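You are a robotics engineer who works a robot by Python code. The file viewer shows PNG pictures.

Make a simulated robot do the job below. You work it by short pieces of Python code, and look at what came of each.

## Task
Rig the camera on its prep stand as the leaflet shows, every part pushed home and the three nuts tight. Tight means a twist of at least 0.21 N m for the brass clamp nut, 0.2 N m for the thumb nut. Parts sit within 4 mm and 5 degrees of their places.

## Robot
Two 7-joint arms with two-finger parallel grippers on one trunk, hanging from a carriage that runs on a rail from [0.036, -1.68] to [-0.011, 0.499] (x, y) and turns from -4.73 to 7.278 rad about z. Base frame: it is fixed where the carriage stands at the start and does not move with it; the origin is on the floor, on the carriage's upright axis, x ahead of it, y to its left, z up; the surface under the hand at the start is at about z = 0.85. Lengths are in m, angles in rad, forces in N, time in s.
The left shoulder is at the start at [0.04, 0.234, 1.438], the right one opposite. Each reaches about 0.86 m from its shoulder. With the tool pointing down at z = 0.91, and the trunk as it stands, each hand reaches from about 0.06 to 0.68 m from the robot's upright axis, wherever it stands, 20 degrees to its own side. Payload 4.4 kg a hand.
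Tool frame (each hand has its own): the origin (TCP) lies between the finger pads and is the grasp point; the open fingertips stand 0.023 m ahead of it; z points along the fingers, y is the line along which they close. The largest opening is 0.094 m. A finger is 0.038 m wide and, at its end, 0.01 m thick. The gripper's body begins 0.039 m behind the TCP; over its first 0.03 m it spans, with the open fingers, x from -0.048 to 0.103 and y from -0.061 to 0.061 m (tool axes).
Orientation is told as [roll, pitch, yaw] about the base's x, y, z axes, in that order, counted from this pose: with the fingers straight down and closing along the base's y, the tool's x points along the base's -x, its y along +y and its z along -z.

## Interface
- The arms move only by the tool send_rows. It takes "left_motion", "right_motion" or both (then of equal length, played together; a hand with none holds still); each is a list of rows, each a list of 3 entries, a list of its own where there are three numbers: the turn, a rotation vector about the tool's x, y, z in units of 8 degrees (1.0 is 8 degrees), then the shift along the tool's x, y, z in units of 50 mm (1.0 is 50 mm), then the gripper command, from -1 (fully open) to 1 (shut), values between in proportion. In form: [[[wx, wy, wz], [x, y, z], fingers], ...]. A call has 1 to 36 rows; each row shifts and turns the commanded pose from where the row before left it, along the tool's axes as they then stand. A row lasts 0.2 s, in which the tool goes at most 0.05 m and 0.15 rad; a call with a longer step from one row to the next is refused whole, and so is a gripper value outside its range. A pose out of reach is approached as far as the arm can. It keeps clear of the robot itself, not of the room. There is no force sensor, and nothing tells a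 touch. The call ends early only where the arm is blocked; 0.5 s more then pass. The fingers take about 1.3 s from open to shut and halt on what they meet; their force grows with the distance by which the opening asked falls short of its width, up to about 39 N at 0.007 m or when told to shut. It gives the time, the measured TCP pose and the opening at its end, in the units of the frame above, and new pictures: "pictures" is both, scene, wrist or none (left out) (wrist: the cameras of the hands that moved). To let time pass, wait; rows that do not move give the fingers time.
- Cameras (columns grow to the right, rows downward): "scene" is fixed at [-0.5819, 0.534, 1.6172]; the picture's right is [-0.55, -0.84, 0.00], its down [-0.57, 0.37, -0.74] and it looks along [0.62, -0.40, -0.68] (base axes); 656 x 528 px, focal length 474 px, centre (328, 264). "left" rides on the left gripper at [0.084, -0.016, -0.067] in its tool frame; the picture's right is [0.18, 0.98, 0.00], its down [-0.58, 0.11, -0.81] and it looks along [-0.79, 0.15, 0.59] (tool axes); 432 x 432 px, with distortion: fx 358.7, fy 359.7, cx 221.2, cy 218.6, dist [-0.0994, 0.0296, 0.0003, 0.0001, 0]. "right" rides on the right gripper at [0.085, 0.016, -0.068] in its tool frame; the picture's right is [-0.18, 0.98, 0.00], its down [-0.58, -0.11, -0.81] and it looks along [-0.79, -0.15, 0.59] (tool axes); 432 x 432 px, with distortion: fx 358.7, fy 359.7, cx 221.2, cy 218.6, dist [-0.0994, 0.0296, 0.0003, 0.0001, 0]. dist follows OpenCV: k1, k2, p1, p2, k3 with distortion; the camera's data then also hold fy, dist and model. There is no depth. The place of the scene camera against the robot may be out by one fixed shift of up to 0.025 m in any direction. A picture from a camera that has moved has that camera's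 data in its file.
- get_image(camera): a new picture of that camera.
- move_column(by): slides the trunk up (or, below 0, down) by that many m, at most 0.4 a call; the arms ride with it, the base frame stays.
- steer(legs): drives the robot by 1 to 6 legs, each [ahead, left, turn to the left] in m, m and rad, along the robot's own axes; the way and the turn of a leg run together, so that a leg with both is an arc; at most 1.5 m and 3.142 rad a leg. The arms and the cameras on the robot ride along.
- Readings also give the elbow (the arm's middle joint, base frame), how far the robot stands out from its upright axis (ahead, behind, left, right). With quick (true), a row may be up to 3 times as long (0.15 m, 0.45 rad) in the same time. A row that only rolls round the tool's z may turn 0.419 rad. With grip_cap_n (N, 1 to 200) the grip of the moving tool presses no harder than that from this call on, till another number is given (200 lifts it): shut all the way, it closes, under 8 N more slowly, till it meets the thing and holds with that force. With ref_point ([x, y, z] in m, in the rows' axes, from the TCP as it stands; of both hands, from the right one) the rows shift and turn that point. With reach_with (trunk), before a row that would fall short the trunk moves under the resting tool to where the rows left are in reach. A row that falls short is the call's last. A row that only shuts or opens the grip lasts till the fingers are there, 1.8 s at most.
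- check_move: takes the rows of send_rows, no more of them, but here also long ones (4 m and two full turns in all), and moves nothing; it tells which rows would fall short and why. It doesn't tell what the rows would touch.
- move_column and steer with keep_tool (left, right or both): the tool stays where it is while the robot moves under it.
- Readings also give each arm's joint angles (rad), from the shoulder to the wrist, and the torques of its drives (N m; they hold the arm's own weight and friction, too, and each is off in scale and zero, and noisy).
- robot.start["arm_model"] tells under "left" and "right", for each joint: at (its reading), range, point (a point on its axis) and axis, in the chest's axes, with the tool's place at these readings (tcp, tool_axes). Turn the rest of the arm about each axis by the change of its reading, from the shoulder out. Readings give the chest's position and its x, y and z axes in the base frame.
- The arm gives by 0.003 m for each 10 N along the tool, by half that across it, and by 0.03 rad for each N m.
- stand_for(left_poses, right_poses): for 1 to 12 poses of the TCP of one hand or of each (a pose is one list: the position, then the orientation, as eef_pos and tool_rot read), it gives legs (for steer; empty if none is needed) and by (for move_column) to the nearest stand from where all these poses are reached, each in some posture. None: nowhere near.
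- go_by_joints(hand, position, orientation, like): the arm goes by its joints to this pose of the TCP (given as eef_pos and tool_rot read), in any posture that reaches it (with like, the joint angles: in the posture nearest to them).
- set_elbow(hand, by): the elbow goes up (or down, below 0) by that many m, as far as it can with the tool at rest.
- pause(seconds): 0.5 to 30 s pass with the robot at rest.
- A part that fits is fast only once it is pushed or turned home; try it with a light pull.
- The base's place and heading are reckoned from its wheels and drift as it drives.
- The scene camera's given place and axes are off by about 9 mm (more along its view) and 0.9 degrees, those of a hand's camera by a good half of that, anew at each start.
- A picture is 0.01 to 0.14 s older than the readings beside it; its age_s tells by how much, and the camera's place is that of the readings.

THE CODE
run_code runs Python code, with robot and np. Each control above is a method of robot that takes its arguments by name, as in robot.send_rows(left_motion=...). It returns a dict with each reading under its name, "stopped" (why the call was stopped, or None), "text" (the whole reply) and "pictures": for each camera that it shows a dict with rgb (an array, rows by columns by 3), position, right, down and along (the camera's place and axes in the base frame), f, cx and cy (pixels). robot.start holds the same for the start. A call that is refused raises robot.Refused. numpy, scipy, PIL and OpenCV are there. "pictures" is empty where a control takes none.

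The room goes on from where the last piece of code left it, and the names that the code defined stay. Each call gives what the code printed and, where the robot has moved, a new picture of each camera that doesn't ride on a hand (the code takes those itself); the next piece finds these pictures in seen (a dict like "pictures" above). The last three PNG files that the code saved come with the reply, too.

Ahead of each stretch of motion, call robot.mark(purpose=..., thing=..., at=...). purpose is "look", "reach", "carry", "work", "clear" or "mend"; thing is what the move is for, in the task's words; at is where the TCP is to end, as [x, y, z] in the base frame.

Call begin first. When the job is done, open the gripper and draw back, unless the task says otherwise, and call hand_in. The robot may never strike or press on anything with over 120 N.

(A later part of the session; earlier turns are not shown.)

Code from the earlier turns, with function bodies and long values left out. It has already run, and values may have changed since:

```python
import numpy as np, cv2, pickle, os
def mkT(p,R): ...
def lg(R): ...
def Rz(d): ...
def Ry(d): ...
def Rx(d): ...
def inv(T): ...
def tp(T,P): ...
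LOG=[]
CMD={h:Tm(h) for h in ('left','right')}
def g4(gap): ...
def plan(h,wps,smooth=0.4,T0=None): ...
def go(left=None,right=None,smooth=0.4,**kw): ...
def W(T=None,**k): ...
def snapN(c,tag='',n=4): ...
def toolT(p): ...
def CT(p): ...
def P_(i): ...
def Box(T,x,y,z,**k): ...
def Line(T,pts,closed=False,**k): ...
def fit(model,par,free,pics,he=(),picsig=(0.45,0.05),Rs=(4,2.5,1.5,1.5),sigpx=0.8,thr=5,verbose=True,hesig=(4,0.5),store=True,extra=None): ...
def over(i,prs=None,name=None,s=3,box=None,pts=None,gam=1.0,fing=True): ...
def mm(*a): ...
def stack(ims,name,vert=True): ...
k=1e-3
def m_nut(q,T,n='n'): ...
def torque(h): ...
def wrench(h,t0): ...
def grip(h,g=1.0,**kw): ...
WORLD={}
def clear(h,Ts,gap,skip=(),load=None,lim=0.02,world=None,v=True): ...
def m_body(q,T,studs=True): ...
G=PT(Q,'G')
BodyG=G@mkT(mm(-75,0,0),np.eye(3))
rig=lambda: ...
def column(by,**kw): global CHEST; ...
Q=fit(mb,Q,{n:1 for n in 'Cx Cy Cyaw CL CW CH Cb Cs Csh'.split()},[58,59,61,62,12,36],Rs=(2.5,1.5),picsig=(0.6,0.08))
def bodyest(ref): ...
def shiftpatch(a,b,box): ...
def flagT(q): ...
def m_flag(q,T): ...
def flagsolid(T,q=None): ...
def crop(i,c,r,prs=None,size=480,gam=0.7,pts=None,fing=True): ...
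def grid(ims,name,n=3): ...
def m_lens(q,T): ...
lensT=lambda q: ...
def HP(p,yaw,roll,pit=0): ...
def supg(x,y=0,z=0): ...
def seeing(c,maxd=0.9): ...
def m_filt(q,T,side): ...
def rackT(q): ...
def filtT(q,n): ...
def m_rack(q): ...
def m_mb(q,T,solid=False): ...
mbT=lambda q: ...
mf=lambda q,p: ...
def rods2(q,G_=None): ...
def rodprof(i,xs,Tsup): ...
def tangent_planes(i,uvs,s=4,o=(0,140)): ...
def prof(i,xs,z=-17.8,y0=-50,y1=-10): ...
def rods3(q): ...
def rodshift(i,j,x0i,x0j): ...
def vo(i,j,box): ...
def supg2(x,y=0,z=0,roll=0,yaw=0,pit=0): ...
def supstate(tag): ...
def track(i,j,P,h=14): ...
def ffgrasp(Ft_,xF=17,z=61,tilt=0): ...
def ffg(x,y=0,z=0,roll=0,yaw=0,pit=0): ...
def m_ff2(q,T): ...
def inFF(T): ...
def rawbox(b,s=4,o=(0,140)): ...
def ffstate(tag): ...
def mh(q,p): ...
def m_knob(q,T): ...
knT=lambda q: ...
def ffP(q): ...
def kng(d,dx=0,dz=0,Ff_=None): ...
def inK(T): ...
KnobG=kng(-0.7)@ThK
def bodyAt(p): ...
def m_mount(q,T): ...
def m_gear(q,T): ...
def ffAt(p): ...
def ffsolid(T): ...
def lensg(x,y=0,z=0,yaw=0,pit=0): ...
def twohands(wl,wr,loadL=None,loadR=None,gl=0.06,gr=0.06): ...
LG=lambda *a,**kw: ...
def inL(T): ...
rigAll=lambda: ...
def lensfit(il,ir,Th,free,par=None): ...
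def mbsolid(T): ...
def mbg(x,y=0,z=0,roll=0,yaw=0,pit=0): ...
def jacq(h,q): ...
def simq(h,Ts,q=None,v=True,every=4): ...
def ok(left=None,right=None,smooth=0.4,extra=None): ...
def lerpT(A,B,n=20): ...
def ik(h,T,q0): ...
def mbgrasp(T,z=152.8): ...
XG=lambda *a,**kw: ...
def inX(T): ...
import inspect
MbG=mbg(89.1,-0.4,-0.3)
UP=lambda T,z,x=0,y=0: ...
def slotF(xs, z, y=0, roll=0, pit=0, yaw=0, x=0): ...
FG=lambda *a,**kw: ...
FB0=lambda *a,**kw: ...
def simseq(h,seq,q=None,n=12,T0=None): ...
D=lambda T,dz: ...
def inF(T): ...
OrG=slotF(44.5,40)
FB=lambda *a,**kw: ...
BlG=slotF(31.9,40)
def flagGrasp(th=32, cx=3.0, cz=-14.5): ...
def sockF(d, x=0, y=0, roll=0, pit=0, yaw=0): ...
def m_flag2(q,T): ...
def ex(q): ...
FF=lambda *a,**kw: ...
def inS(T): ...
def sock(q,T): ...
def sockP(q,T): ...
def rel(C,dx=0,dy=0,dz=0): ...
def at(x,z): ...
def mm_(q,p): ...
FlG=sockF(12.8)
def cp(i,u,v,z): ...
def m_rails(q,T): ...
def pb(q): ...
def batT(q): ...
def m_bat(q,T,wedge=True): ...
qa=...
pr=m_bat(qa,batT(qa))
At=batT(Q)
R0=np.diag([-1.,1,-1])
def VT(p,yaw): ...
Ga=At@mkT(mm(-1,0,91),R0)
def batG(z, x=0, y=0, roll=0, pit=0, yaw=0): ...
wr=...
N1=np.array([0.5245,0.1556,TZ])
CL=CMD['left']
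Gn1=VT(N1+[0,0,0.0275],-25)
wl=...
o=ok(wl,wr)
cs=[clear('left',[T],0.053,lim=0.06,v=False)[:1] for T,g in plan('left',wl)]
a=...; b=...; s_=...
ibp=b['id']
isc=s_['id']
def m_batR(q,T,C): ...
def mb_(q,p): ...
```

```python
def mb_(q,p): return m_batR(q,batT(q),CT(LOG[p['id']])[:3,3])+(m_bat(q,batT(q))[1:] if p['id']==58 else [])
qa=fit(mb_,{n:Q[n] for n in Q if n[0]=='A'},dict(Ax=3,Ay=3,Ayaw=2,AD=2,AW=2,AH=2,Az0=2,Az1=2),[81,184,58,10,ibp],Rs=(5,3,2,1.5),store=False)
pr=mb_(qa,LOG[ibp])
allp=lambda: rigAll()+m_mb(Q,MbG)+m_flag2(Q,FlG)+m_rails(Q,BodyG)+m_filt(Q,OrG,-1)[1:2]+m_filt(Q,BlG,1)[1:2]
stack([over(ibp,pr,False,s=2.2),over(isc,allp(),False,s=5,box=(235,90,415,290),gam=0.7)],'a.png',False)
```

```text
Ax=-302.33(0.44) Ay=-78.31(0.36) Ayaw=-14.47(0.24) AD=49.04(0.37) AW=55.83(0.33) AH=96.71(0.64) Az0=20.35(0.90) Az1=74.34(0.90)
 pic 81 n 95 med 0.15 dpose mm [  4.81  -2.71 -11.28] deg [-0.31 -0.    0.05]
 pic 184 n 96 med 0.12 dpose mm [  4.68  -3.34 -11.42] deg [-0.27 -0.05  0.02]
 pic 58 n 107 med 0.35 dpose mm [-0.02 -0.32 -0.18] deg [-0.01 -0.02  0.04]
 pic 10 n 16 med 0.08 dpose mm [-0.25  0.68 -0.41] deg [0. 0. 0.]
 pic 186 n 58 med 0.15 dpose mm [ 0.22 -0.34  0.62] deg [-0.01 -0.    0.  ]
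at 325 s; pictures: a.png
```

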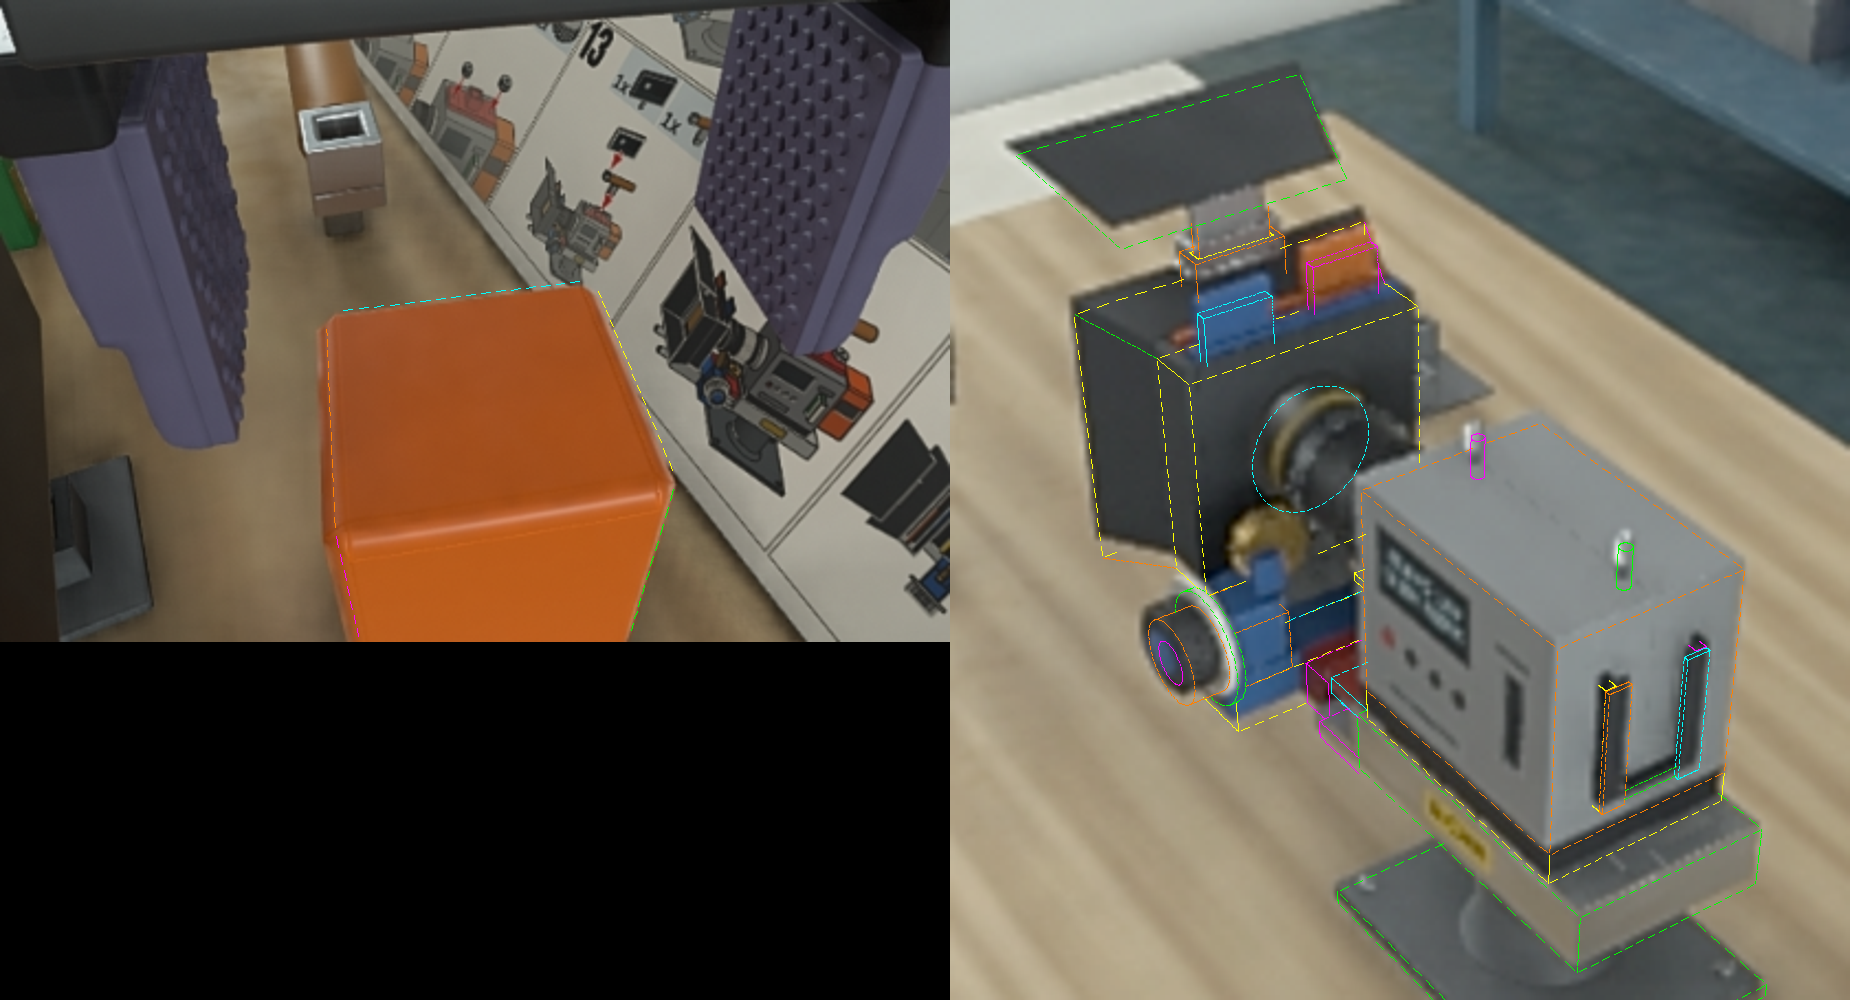

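```python
print(LOG[81].keys(),LOG[187].keys(),LOG[84].keys())
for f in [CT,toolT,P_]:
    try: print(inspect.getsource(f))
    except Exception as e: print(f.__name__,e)
known=lambda: rig()+m_body(Q,BodyG)+m_mb(Q,MbG)+m_knob(Q,KnobG)
fit(lambda q,p:known()+m_batR(qa,batT(qa),CT(LOG[187])[:3,3])[:0],dict(z=0),dict(z=1),[isc],Rs=(4,3,2,1.5))
over(isc,allp(),'a.png',s=7,box=(235,90,415,320),gam=0.7)
```

```text
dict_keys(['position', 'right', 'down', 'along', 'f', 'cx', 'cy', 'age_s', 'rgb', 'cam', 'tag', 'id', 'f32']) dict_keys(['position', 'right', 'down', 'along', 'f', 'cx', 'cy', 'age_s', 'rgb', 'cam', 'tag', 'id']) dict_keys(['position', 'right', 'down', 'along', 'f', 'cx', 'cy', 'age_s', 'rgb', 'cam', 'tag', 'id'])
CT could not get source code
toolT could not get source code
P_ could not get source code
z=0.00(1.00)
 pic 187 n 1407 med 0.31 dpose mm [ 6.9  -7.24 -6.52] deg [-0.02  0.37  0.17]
at 325 s; pictures: a.png
```

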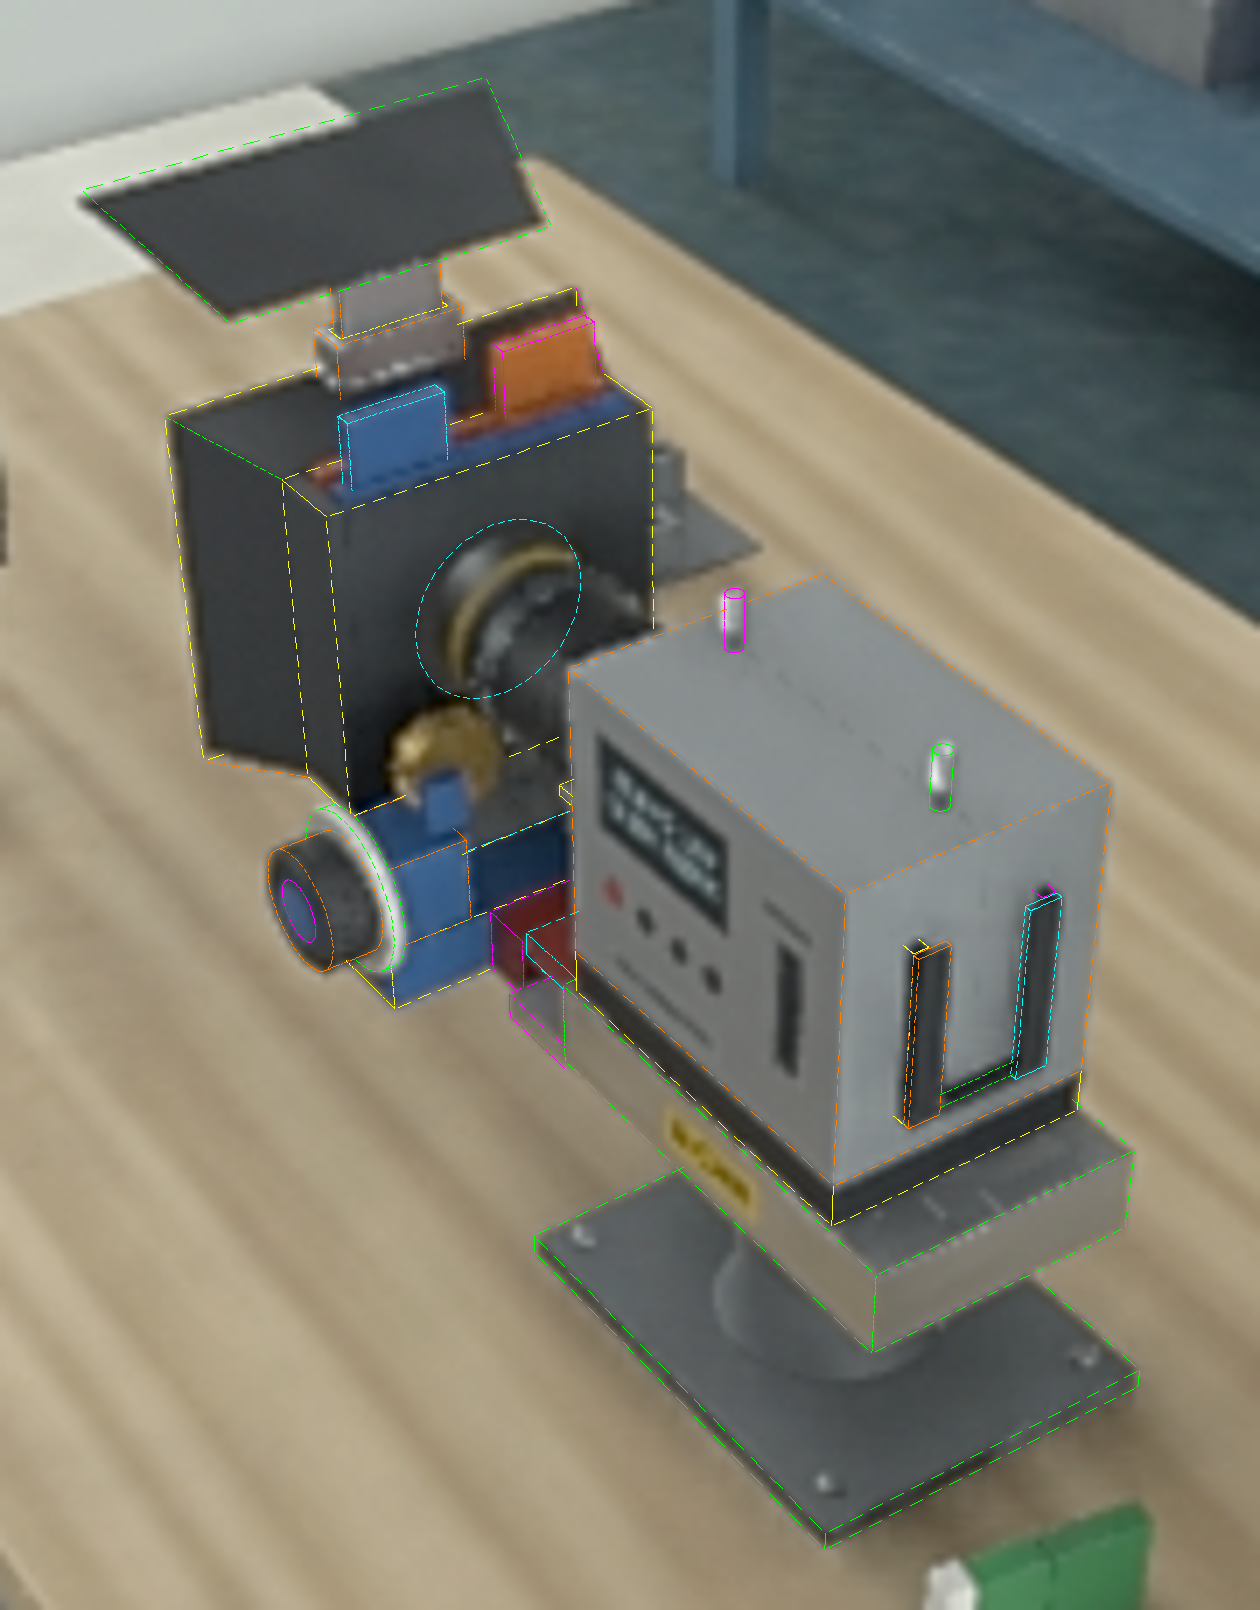

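```python
def m_flag3(q,T):
    Tp=T@mkT([0,0,0],Ry(-Q['La']))
    return [Line(Tp,[mm(q['p0'],-Q['Lw0'],q['z0']),mm(Q['Lp1'],-Q['Lw1'],Q['Lpz']),mm(Q['Lp1'],Q['Lw1'],Q['Lpz']),mm(q['p0'],Q['Lw0'],q['z0'])],closed=True)]
def mm_(q,p): return m_flag3(dict(p0=Q['Lp0'],z0=Q['Lpz']),sockF(q['d'],0,q['y'],pit=q['pit'],roll=q['roll'],yaw=q['yaw']))+known()
q=fit(mm_,dict(d=12.8,y=0,pit=2,roll=0,yaw=0),dict(d=1,y=0.6,pit=4,roll=2,yaw=1),[isc],Rs=(3,2,1.5),store=False)
# the same model in the right camera: held, free, pressed
for i,d in ((171,-9.5),(179,10),(181,12.5),(183,12.8)):
    def m2(q,p): return m_flag3(dict(p0=Q['Lp0'],z0=Q['Lpz']),sockF(q['d'],q['x'],0,pit=q['pit']))+m_mb(Q,MbG)
    print(i); q2=fit(m2,dict(d=d,x=0,pit={171:0,179:8}.get(i,3)),dict(d=2,x=1,pit=4),[i],Rs=(4,3,2,1.5),store=False)
stack([crop(i,tp(MbG,mm(120,20,205)),0.06,m_flag3(dict(p0=Q['Lp0'],z0=Q['Lpz']),sockF(d))+m_mb(Q,MbG)[2:3],size=640,gam=0.5) for i,d in ((171,-9.5),(179,10),(183,12.8))],'a.png',False)
```

```text
d=12.85(0.51) y=0.07(0.53) pit=4.12(0.74) roll=-0.24(0.51) yaw=-0.22(0.78)
 pic 187 n 1473 med 0.29 dpose mm [-0.09 -0.62 -0.28] deg [ 0.02 -0.02  0.01]
171
d=-7.43(0.34) x=0.52(0.89) pit=-1.84(0.29)
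 pic 171 n 338 med 0.32 dpose mm [-0.44  0.37  0.13] deg [ 0.02 -0.01 -0.  ]
179
d=14.13(0.25) x=0.58(0.91) pit=2.95(0.27)
 pic 179 n 351 med 0.34 dpose mm [-0.63  0.28  0.43] deg [ 0.01 -0.01 -0.01]
181
d=15.58(0.24) x=0.60(0.90) pit=-0.47(0.42)
 pic 181 n 328 med 0.47 dpose mm [-0.55  0.27  0.62] deg [ 0.   -0.02 -0.01]
183
d=15.53(0.25) x=0.48(0.89) pit=0.05(0.42)
 pic 183 n 315 med 0.39 dpose mm [-1.54 -0.38  0.14] deg [ 0.    0.   -0.05]
at 325 s; pictures: a.png
```

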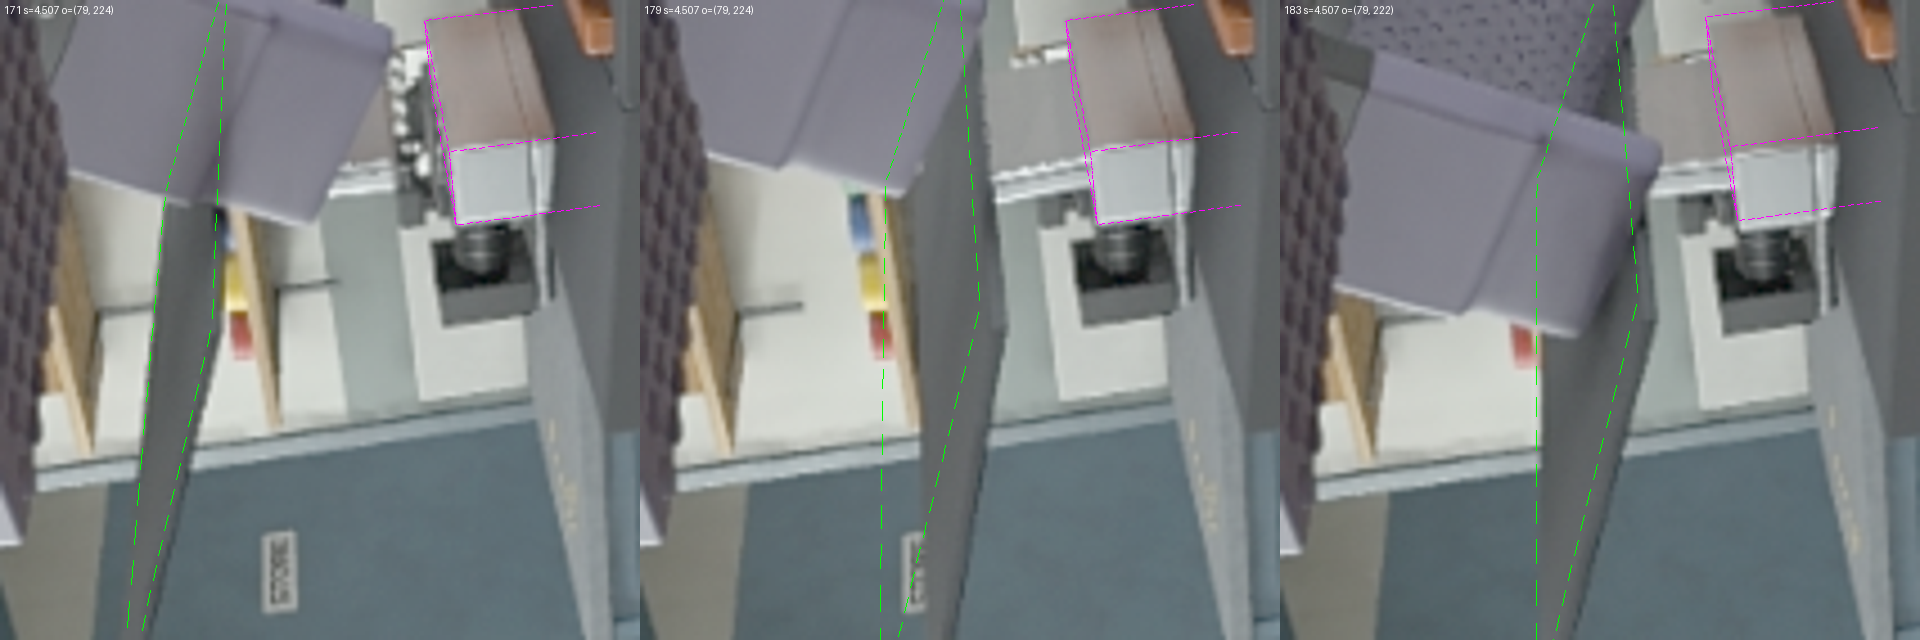

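```python
Q.update(qa); Q['Ay']+=0.6; Q['AW']=57; At=batT(Q); WORLD['battery']=m_bat(Q,At,False)
Ga=At@mkT(mm(-1,0,91),R0)
OFFR=inv(toolT(LOG[ibp]))@CMD['right']
r=go(None,[W(Ga@OFFR,v=0.1)]); r=grip('right',1.0)
b=snapN('right','bat grip'); ibg=b['id']
ThA=inv(toolT(b))@At; print(np.round(ThA[:3,3]*1e3,1),np.round(np.degrees(lg(ThA[:3,:3]@R0)),2))
pr=m_batR(Q,At,CT(b)[:3,3])
stack([over(ibg,pr,False,s=2.2),over(ibg,None,False,s=2.2)],'a.png',False)
```

```text
right pos [-0.3027 -0.0778  0.9394] err mm [ 0.9 -2.2  0.1] deg [-0.07 -0.23 -0.24] gap 0.0802 q [ 0.93  0.67 -2.16  1.39  0.95 -0.6  -0.09]
right gap 0.058
[-0.7  0.7 89.4] [-0.19 -0.02 -0.22]
at 328 s; pictures: scene, a.png
```

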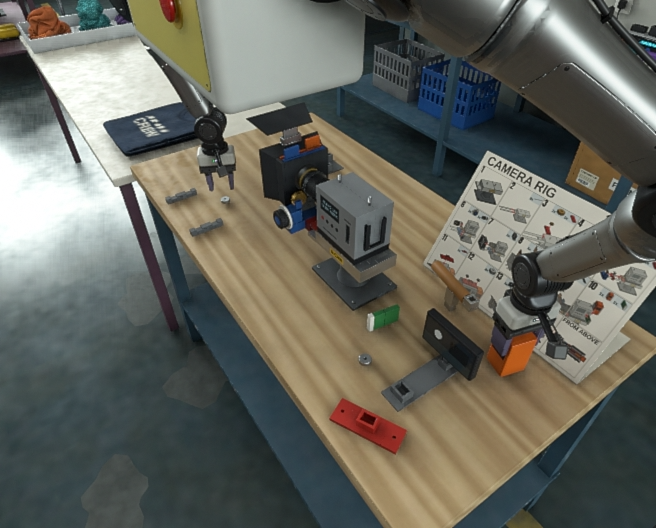

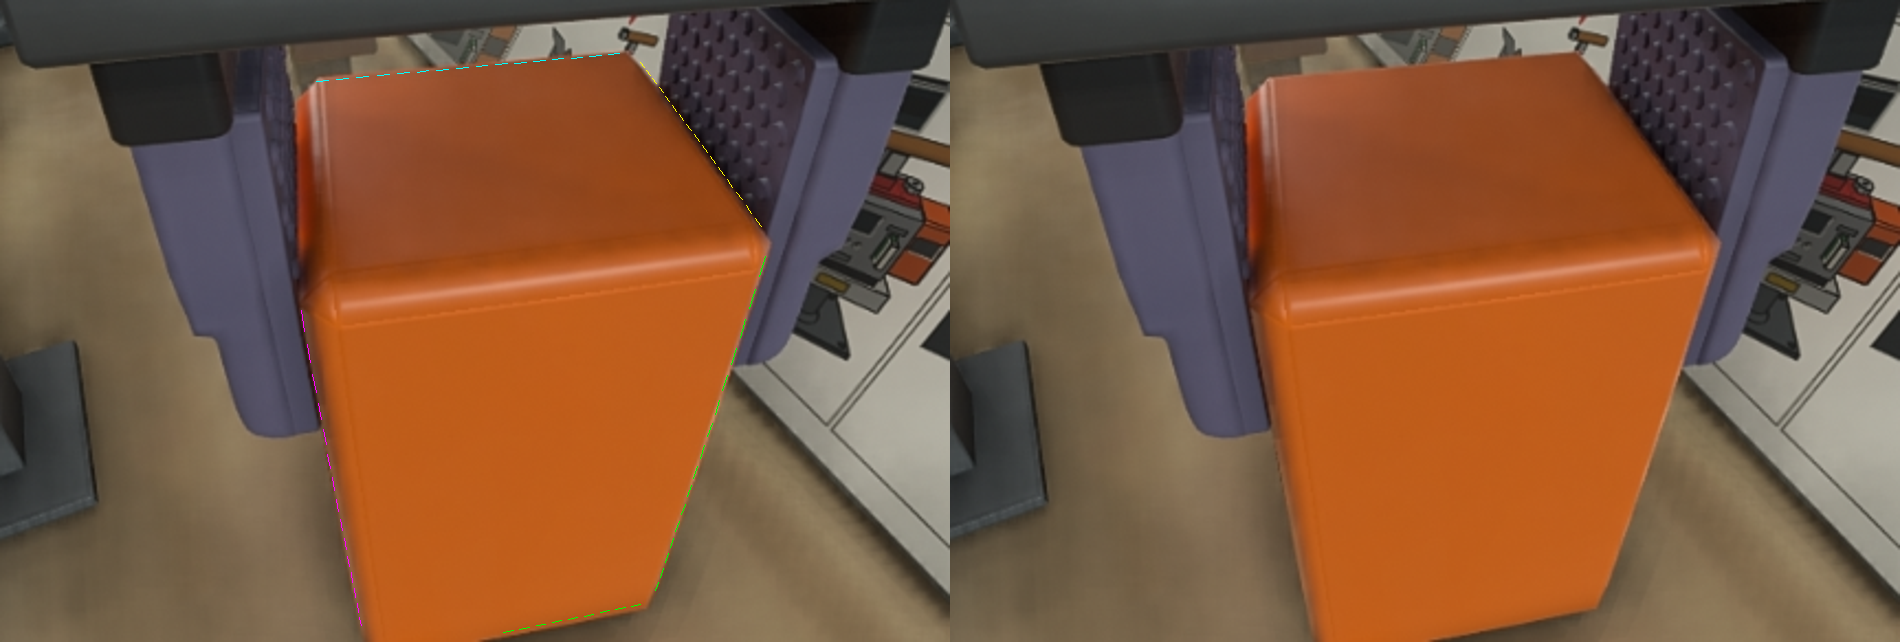

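```python
Q['AW']=58.3
ThA=mkT([ThA[0,3],0,ThA[2,3]],R0); ldA=m_bat(Q,ThA,False)+[Box(ThA,(Q['AD']/2*k,Q['AD']/2*k+0.0075),(-.02,.02),(Q['Az0']*k,Q['Az1']*k))]
def batG(z,x=0,y=0,roll=0,pit=0,yaw=0): # wedge's lower front edge at rig height z, x from the body's rear face
    return G@mkT(mm(-145+x,y,z),Rx(roll)@Ry(pit)@Rz(yaw))@mkT(mm(-Q['Aw']-Q['AD']/2,0,-Q['Az0']),np.eye(3))
AG=lambda *a,**kw: batG(*a,**kw)@inv(ThA)
def inA(T):
    X=inv(G)@T@mkT(mm(Q['Aw']+Q['AD']/2,0,Q['Az0']),np.eye(3)); return np.round(X[:3,3]*1e3+[145,0,0],2),np.round(np.degrees(lg(X[:3,:3])),2)
WORLD['rails']=m_rails(Q,BodyG)
T1=CMD['right']; t0R=torque('right')
wr=[W(UP(T1,0.05),v=0.12),W(UP(T1,0.15,0.04,0.0),v=0.2),W(AG(116,-70,-15),v=0.22),W(AG(106,-8)@OFFR,v=0.1)]
o=ok(None,wr); print(o)
cs=[clear('right',[T],0.058,lim=0.06,load=ldA,skip=('battery',),v=False)[:1] for T,g in plan('right',wr)]; print(cs)
if o[0] and min(c_[0][0] for c_ in cs[2:] if c_)>5:
    robot.mark(purpose='carry',thing='battery',at=list(AG(38)[:3,3]))
    r=go(None,wr); b=snapN('right','bat stage'); s_=snapN('scene','bat stage',4)
    T=toolT(b)@ThA; print(inA(T),wrench('right',t0R))
    pr=m_batR(Q,T,CT(b)[:3,3])+m_body(Q,BodyG)+m_rails(Q,BodyG)
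    stack([over(b['id'],pr,False,s=2.2),over(s_['id'],m_bat(Q,T)+m_body(Q,BodyG)+m_rails(Q,BodyG),False,s=6,box=(300,130,450,280),gam=0.7)],'a.png',False)
```

```text
(True, 'every row is in reach')
[[(6.3, 'LOAD', 'table')], [(22.3, 'LOAD', 'table')], [(29.2, 'fin+', 'monitor')], [(34.6, 'LOAD', 'handle')], [(30.7, 'LOAD', 'handle')], [(39.5, 'LOAD', 'monitor')], [(40.0, 'LOAD', 'monitor')], [(45.0, 'LOAD', 'monitor')], [(57.3, 'LOAD', 'monitor')], [], [], [(40.8, 'LOAD', 'rails')], [(22.6, 'LOAD', 'rails')], [(11.5, 'LOAD', 'rails')], [(8.5, 'LOAD', 'rails')]]
right pos [-0.0368  0.0295  1.1371] err mm [ 0.3 -0.5  2.2] deg [-0.01 -0.12  0.09] gap 0.058 q [ 1.1   0.31 -2.05  2.1   0.84 -1.32  0.4 ]
(array([ -8.65,   0.65, 106.79]), array([-0.28,  0.04,  0.06])) [ 9.53 10.01 12.66 -1.87  1.56 -0.04]
at 331 s; pictures: scene, a.png
```

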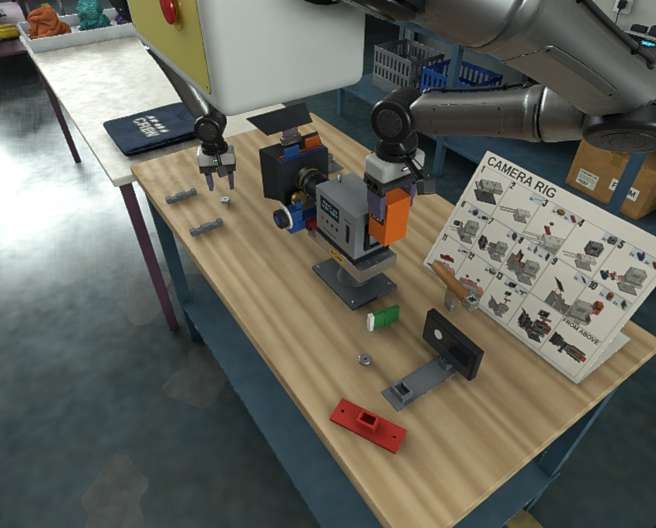

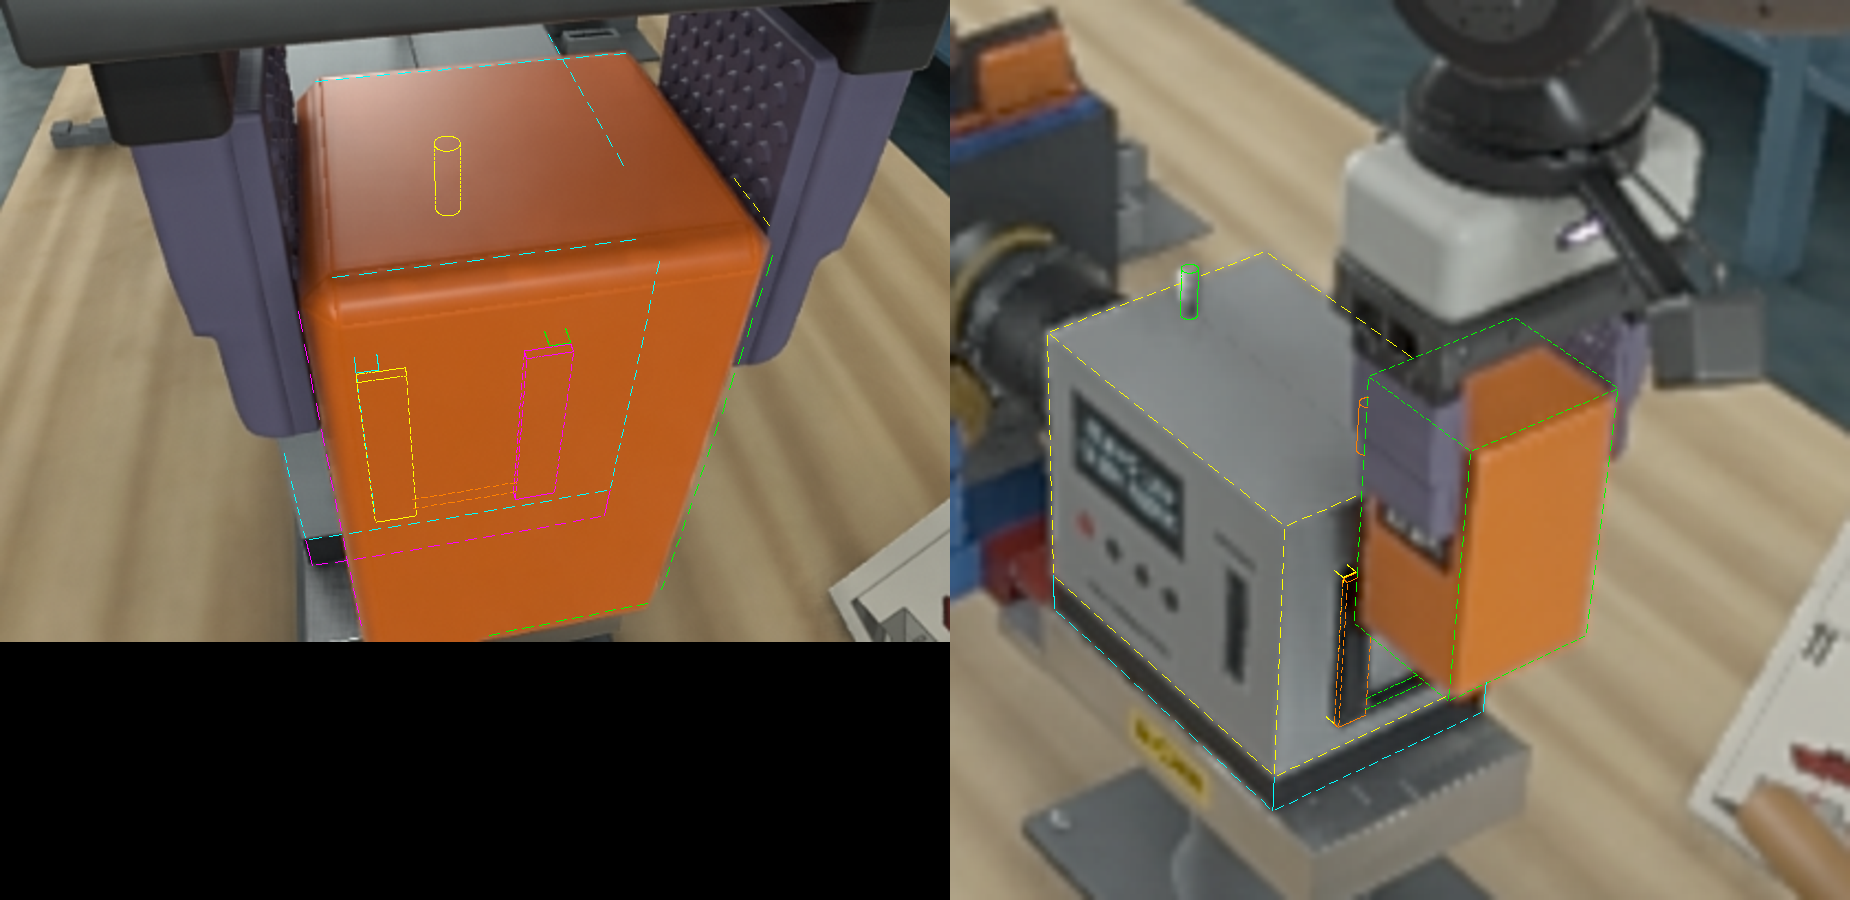

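```python
OFFR=inv(toolT(b))@CMD['right']; t0R=torque('right')
wr=[W(AG(104,2,0.5,pit=-0.7)@OFFR,v=0.025),W(AG(90,2,0.5,pit=-0.7)@OFFR,v=0.025)]
r=go(None,wr,smooth=0.2); b=snapN('right','bat dip',2); s_=snapN('scene','bat dip',4)
T=toolT(b)@ThA; print(inA(T),wrench('right',t0R))
pr=m_batR(Q,T,CT(b)[:3,3])+m_body(Q,BodyG)+m_rails(Q,BodyG)
stack([over(b['id'],pr,False,s=2.2),over(s_['id'],m_bat(Q,T)+m_body(Q,BodyG)+m_rails(Q,BodyG),False,s=6,box=(300,130,450,280),gam=0.7)],'a.png',False)
```

```text
right pos [-0.0296  0.0282  1.1189] err mm [-2.3 -1.6  1.2] deg [ 0.1   0.51 -0.14] gap 0.058 q [ 1.08  0.28 -2.06  2.04  0.84 -1.29  0.39]
(array([-1.28, -0.13, 88.78]), array([ 0.22,  0.03, -0.24])) [ 8.92 -3.12 -5.07  0.84  0.07  0.09]
at 332 s; pictures: scene, a.png
```

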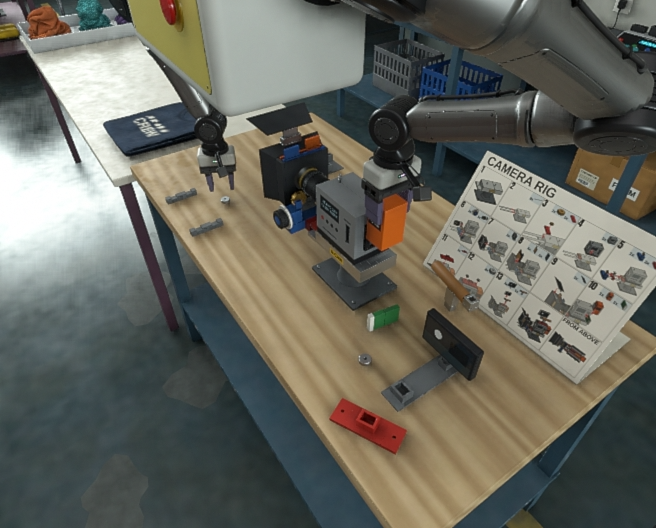

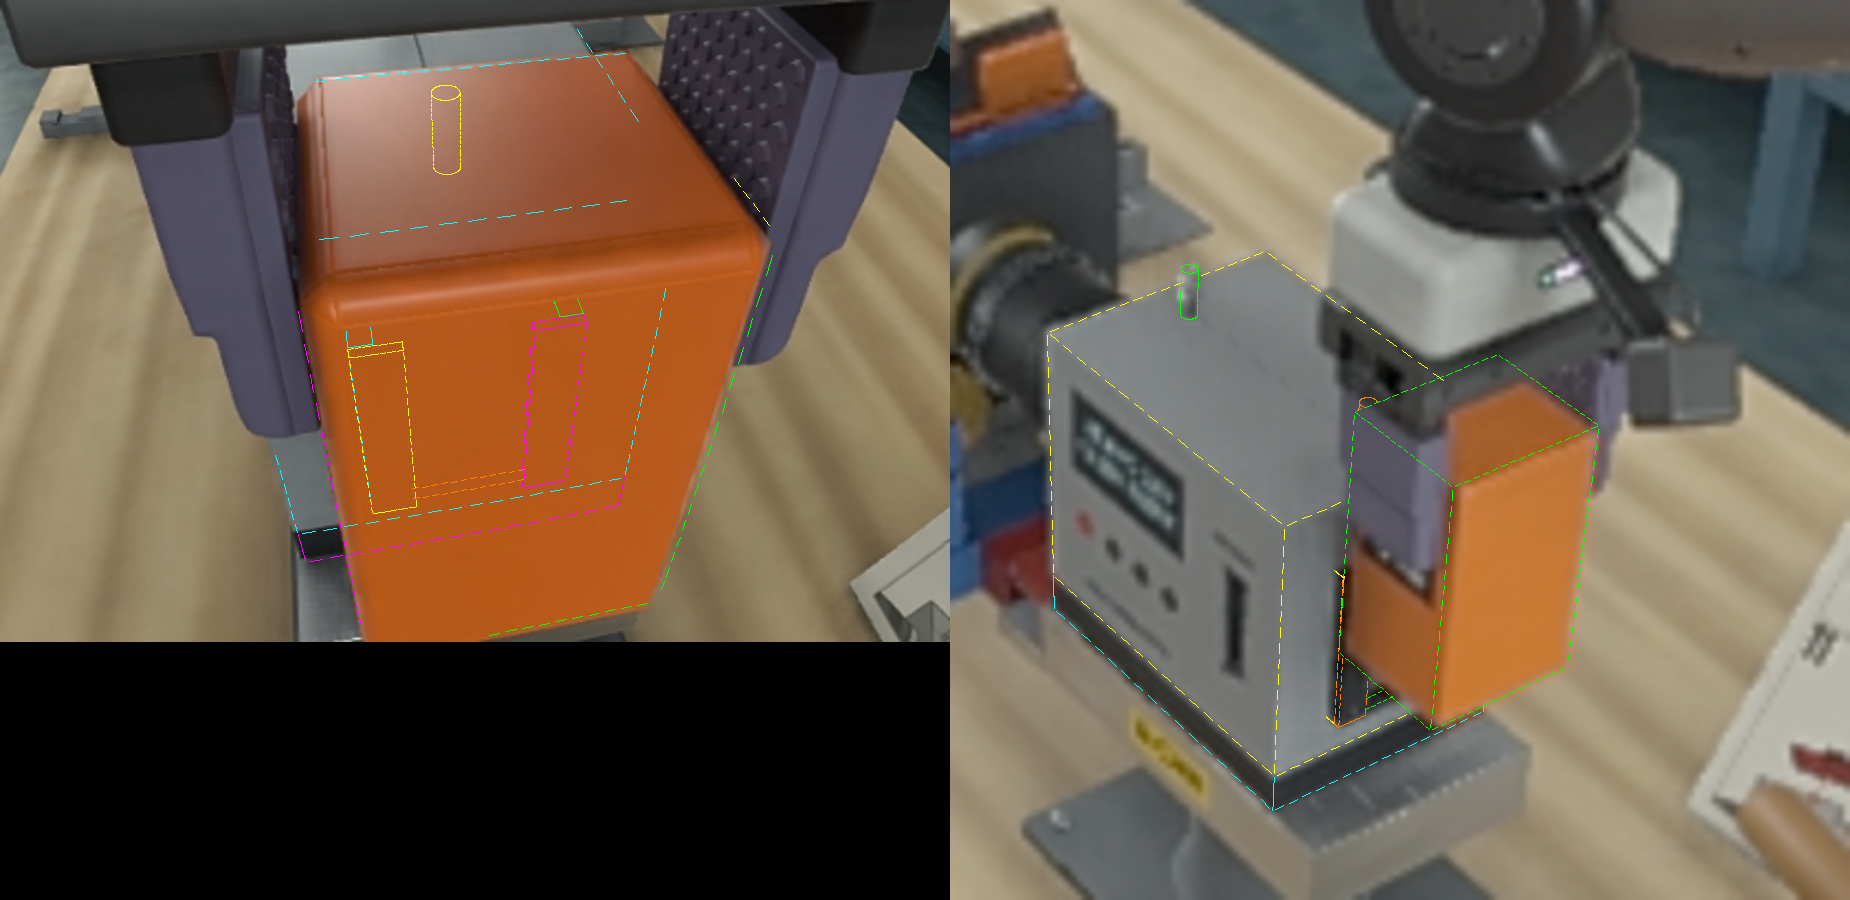

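```python
r=go(None,[W(AG(86,0.3,0.5,pit=-0.3)@OFFR,v=0.025),W(AG(77,0,0.5,pit=-0.2)@OFFR,v=0.03)],smooth=0.2)
b=snapN('right','bat dip2',1); T=toolT(b)@ThA; w_=wrench('right',t0R); print(inA(T),w_)
if inA(T)[0][2]<79 and w_[2]>-12:
    r=go(None,[W(AG(43,-0.5,0.5,pit=0)@OFFR,v=0.05)])
    b=snapN('right','bat down',2); s_=snapN('scene','bat down',4); T=toolT(b)@ThA; print(inA(T),wrench('right',t0R))
    pr=m_batR(Q,T,CT(b)[:3,3])+m_body(Q,BodyG)+m_rails(Q,BodyG)
    stack([over(b['id'],pr,False,s=2.2),over(s_['id'],m_bat(Q,T)+m_body(Q,BodyG)+m_rails(Q,BodyG),False,s=6,box=(300,130,450,280),gam=0.7)],'a.png',False)
```

```text
right pos [-0.0298  0.0283  1.1073] err mm [-1.  -1.5  2.3] deg [ 0.39  0.41 -0.08] gap 0.058 q [ 1.06  0.28 -2.07  2.01  0.83 -1.28  0.38]
(array([-1.73,  0.06, 77.01]), array([ 0.34,  0.4 , -0.21])) [ 8.59 -4.26 -6.63  0.66 -0.05  0.1 ]
right pos [-0.0297  0.0282  1.0729] err mm [-0.7 -1.6  1.8] deg [0.28 0.21 0.03] gap 0.058 q [ 1.    0.26 -2.1   1.91  0.78 -1.23  0.35]
(array([-1.62,  0.02, 42.63]), array([ 0.27,  0.34, -0.07])) [ 14.22  -3.37 -11.77   0.36   0.48  -0.14]
at 335 s; pictures: scene, a.png
```

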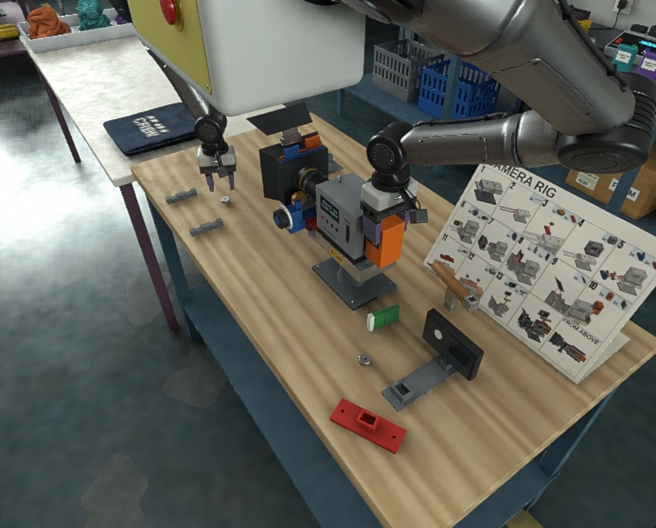

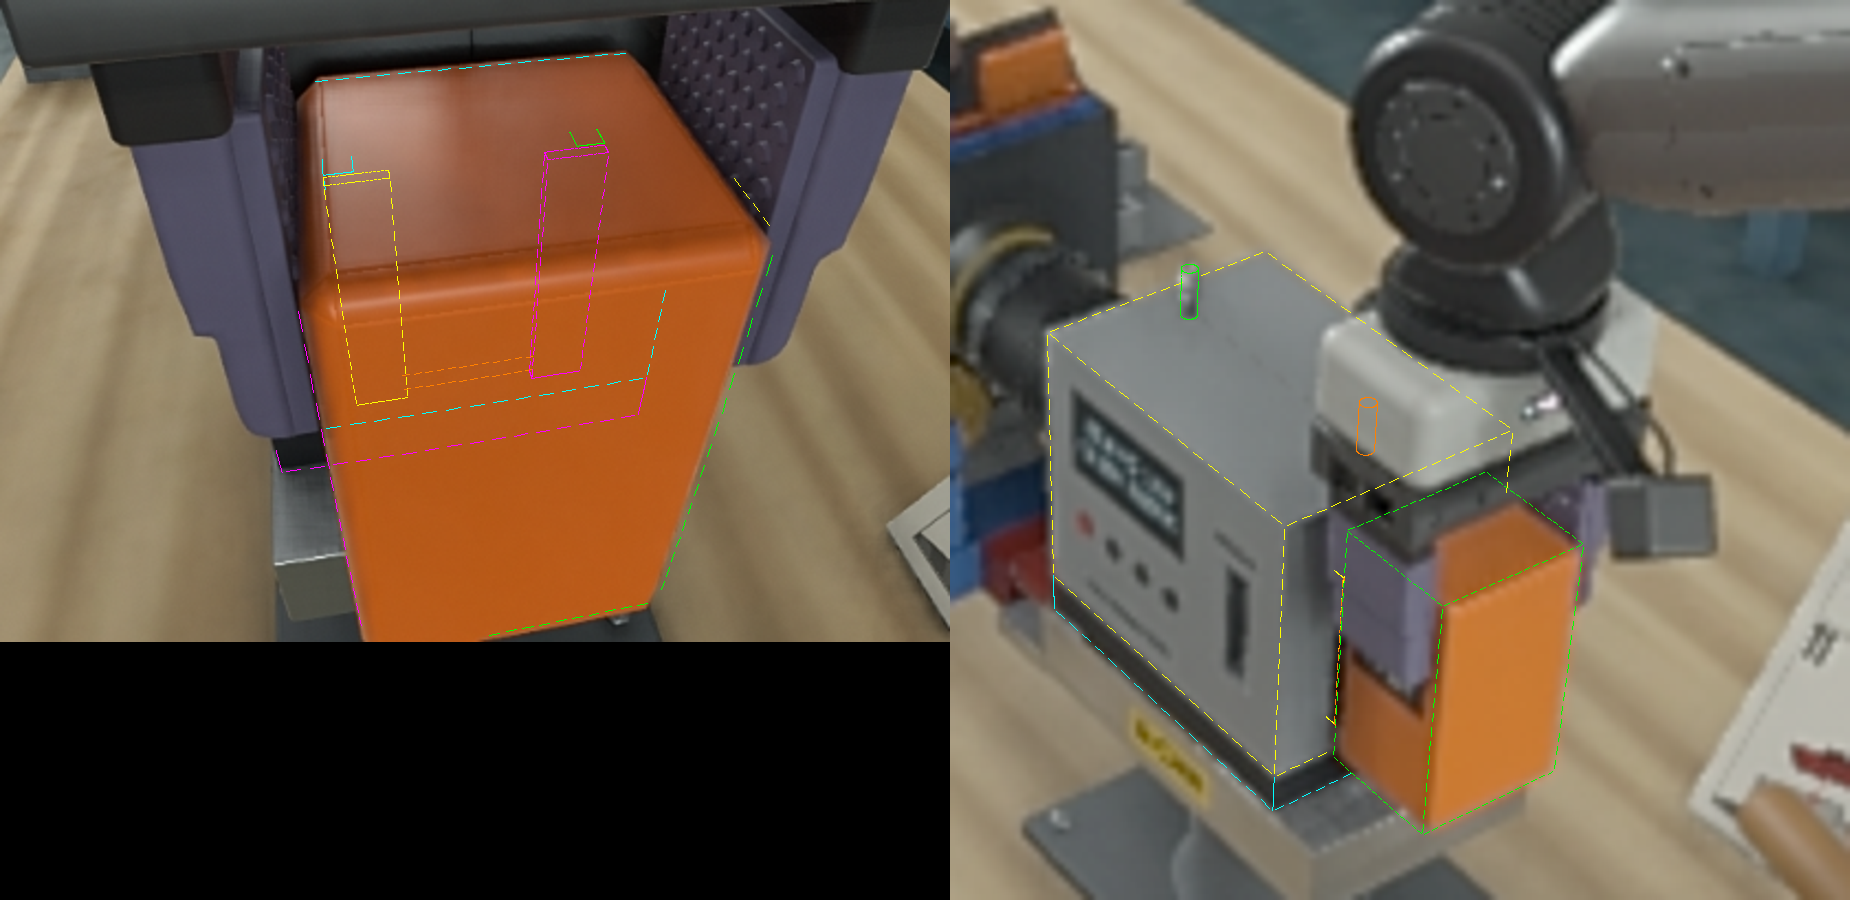

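```python
t0R=torque('right')
robot.mark(purpose='work',thing='battery',at=list(AG(38)[:3,3]))
r=go(None,[W(AG(34,-1.2,0.5,pit=0)@OFFR,v=0.02)],smooth=0.2)
b=snapN('right','bat push',2); s_=snapN('scene','bat push',4); T=toolT(b)@ThA; print(inA(T),wrench('right',t0R))
pr=m_batR(Q,T,CT(b)[:3,3])+m_body(Q,BodyG)+m_rails(Q,BodyG)
stack([over(b['id'],pr,False,s=2.2),over(s_['id'],m_bat(Q,T)+m_body(Q,BodyG)+m_rails(Q,BodyG),False,s=6,box=(300,130,450,280),gam=0.7)],'a.png',False)
```

```text
right pos [-0.0293  0.028   1.0667] err mm [ 0.4 -1.8  4.6] deg [ 0.23 -0.08  0.03] gap 0.058 q [ 1.    0.26 -2.1   1.9   0.77 -1.22  0.35]
(array([-1.18, -0.13, 36.97]), array([ 0.17,  0.09, -0.03])) [-3.68 -0.27 -5.55  0.17 -0.29  0.16]
at 336 s; pictures: scene, a.png
```

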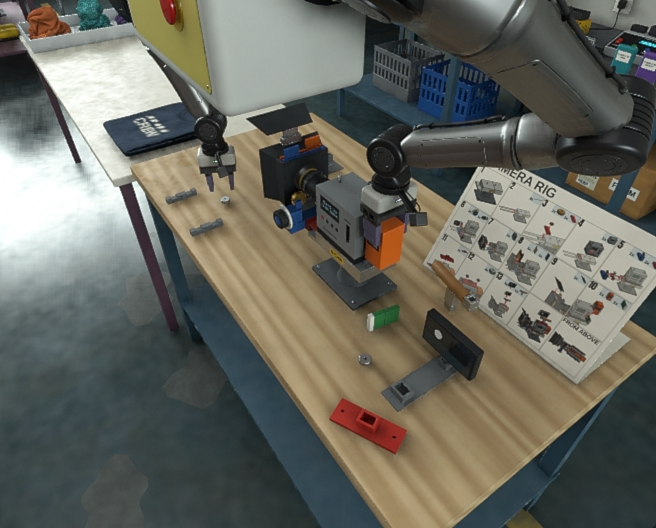

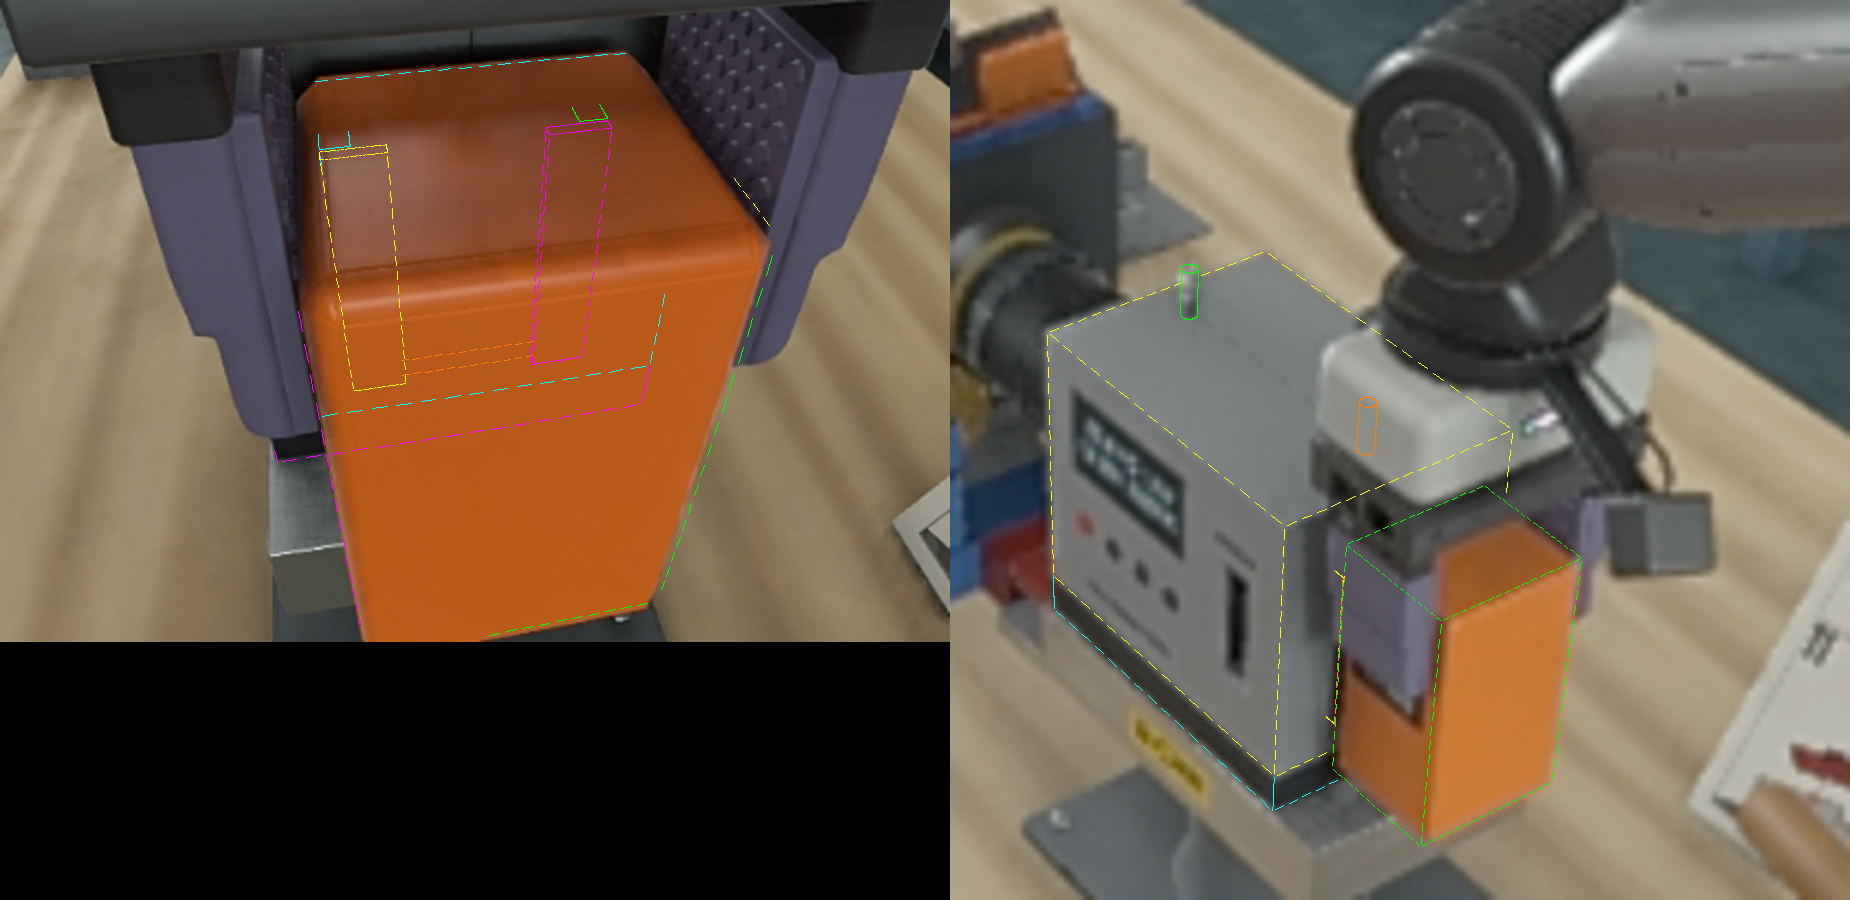

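```python
r=go(None,[W(AG(30.5,-1.2,0.5,pit=0)@OFFR,v=0.015)],smooth=0.2)
b1=snapN('right','bat push2',2); T=toolT(b1)@ThA; print('push',inA(T),wrench('right',t0R))
r=go(None,[W(AG(41,-1.2,0.5,pit=0)@OFFR,v=0.02)],smooth=0.2)
b2=snapN('right','bat pull',2); T=toolT(b2)@ThA; print('pull',inA(T),wrench('right',t0R))
bx=(100,330,180,432)
stack([over(i,None,False,s=7,box=bx,gam=0.7) for i in (b['id'],b1['id'],b2['id'])],'a.png',False)
```

```text
right pos [-0.0294  0.0281  1.0666] err mm [ 0.3 -1.7  8. ] deg [-0.05 -0.25  0.03] gap 0.058 q [ 1.    0.27 -2.1   1.9   0.77 -1.21  0.35]
push (array([-0.92, -0.27, 36.91]), array([-0.01, -0.16, -0.  ])) [ -1.91   0.27 -14.73   0.07  -0.05   0.06]
right pos [-0.0302  0.0287  1.0707] err mm [-0.5 -1.1  1.6] deg [ 0.11  0.21 -0.08] gap 0.058 q [ 1.    0.26 -2.1   1.91  0.78 -1.22  0.36]
pull (array([-2.23,  0.22, 39.81]), array([ 0.14,  0.39, -0.16])) [-6.29  2.43 10.62 -0.14 -0.01  0.09]
at 338 s; pictures: scene, a.png
```

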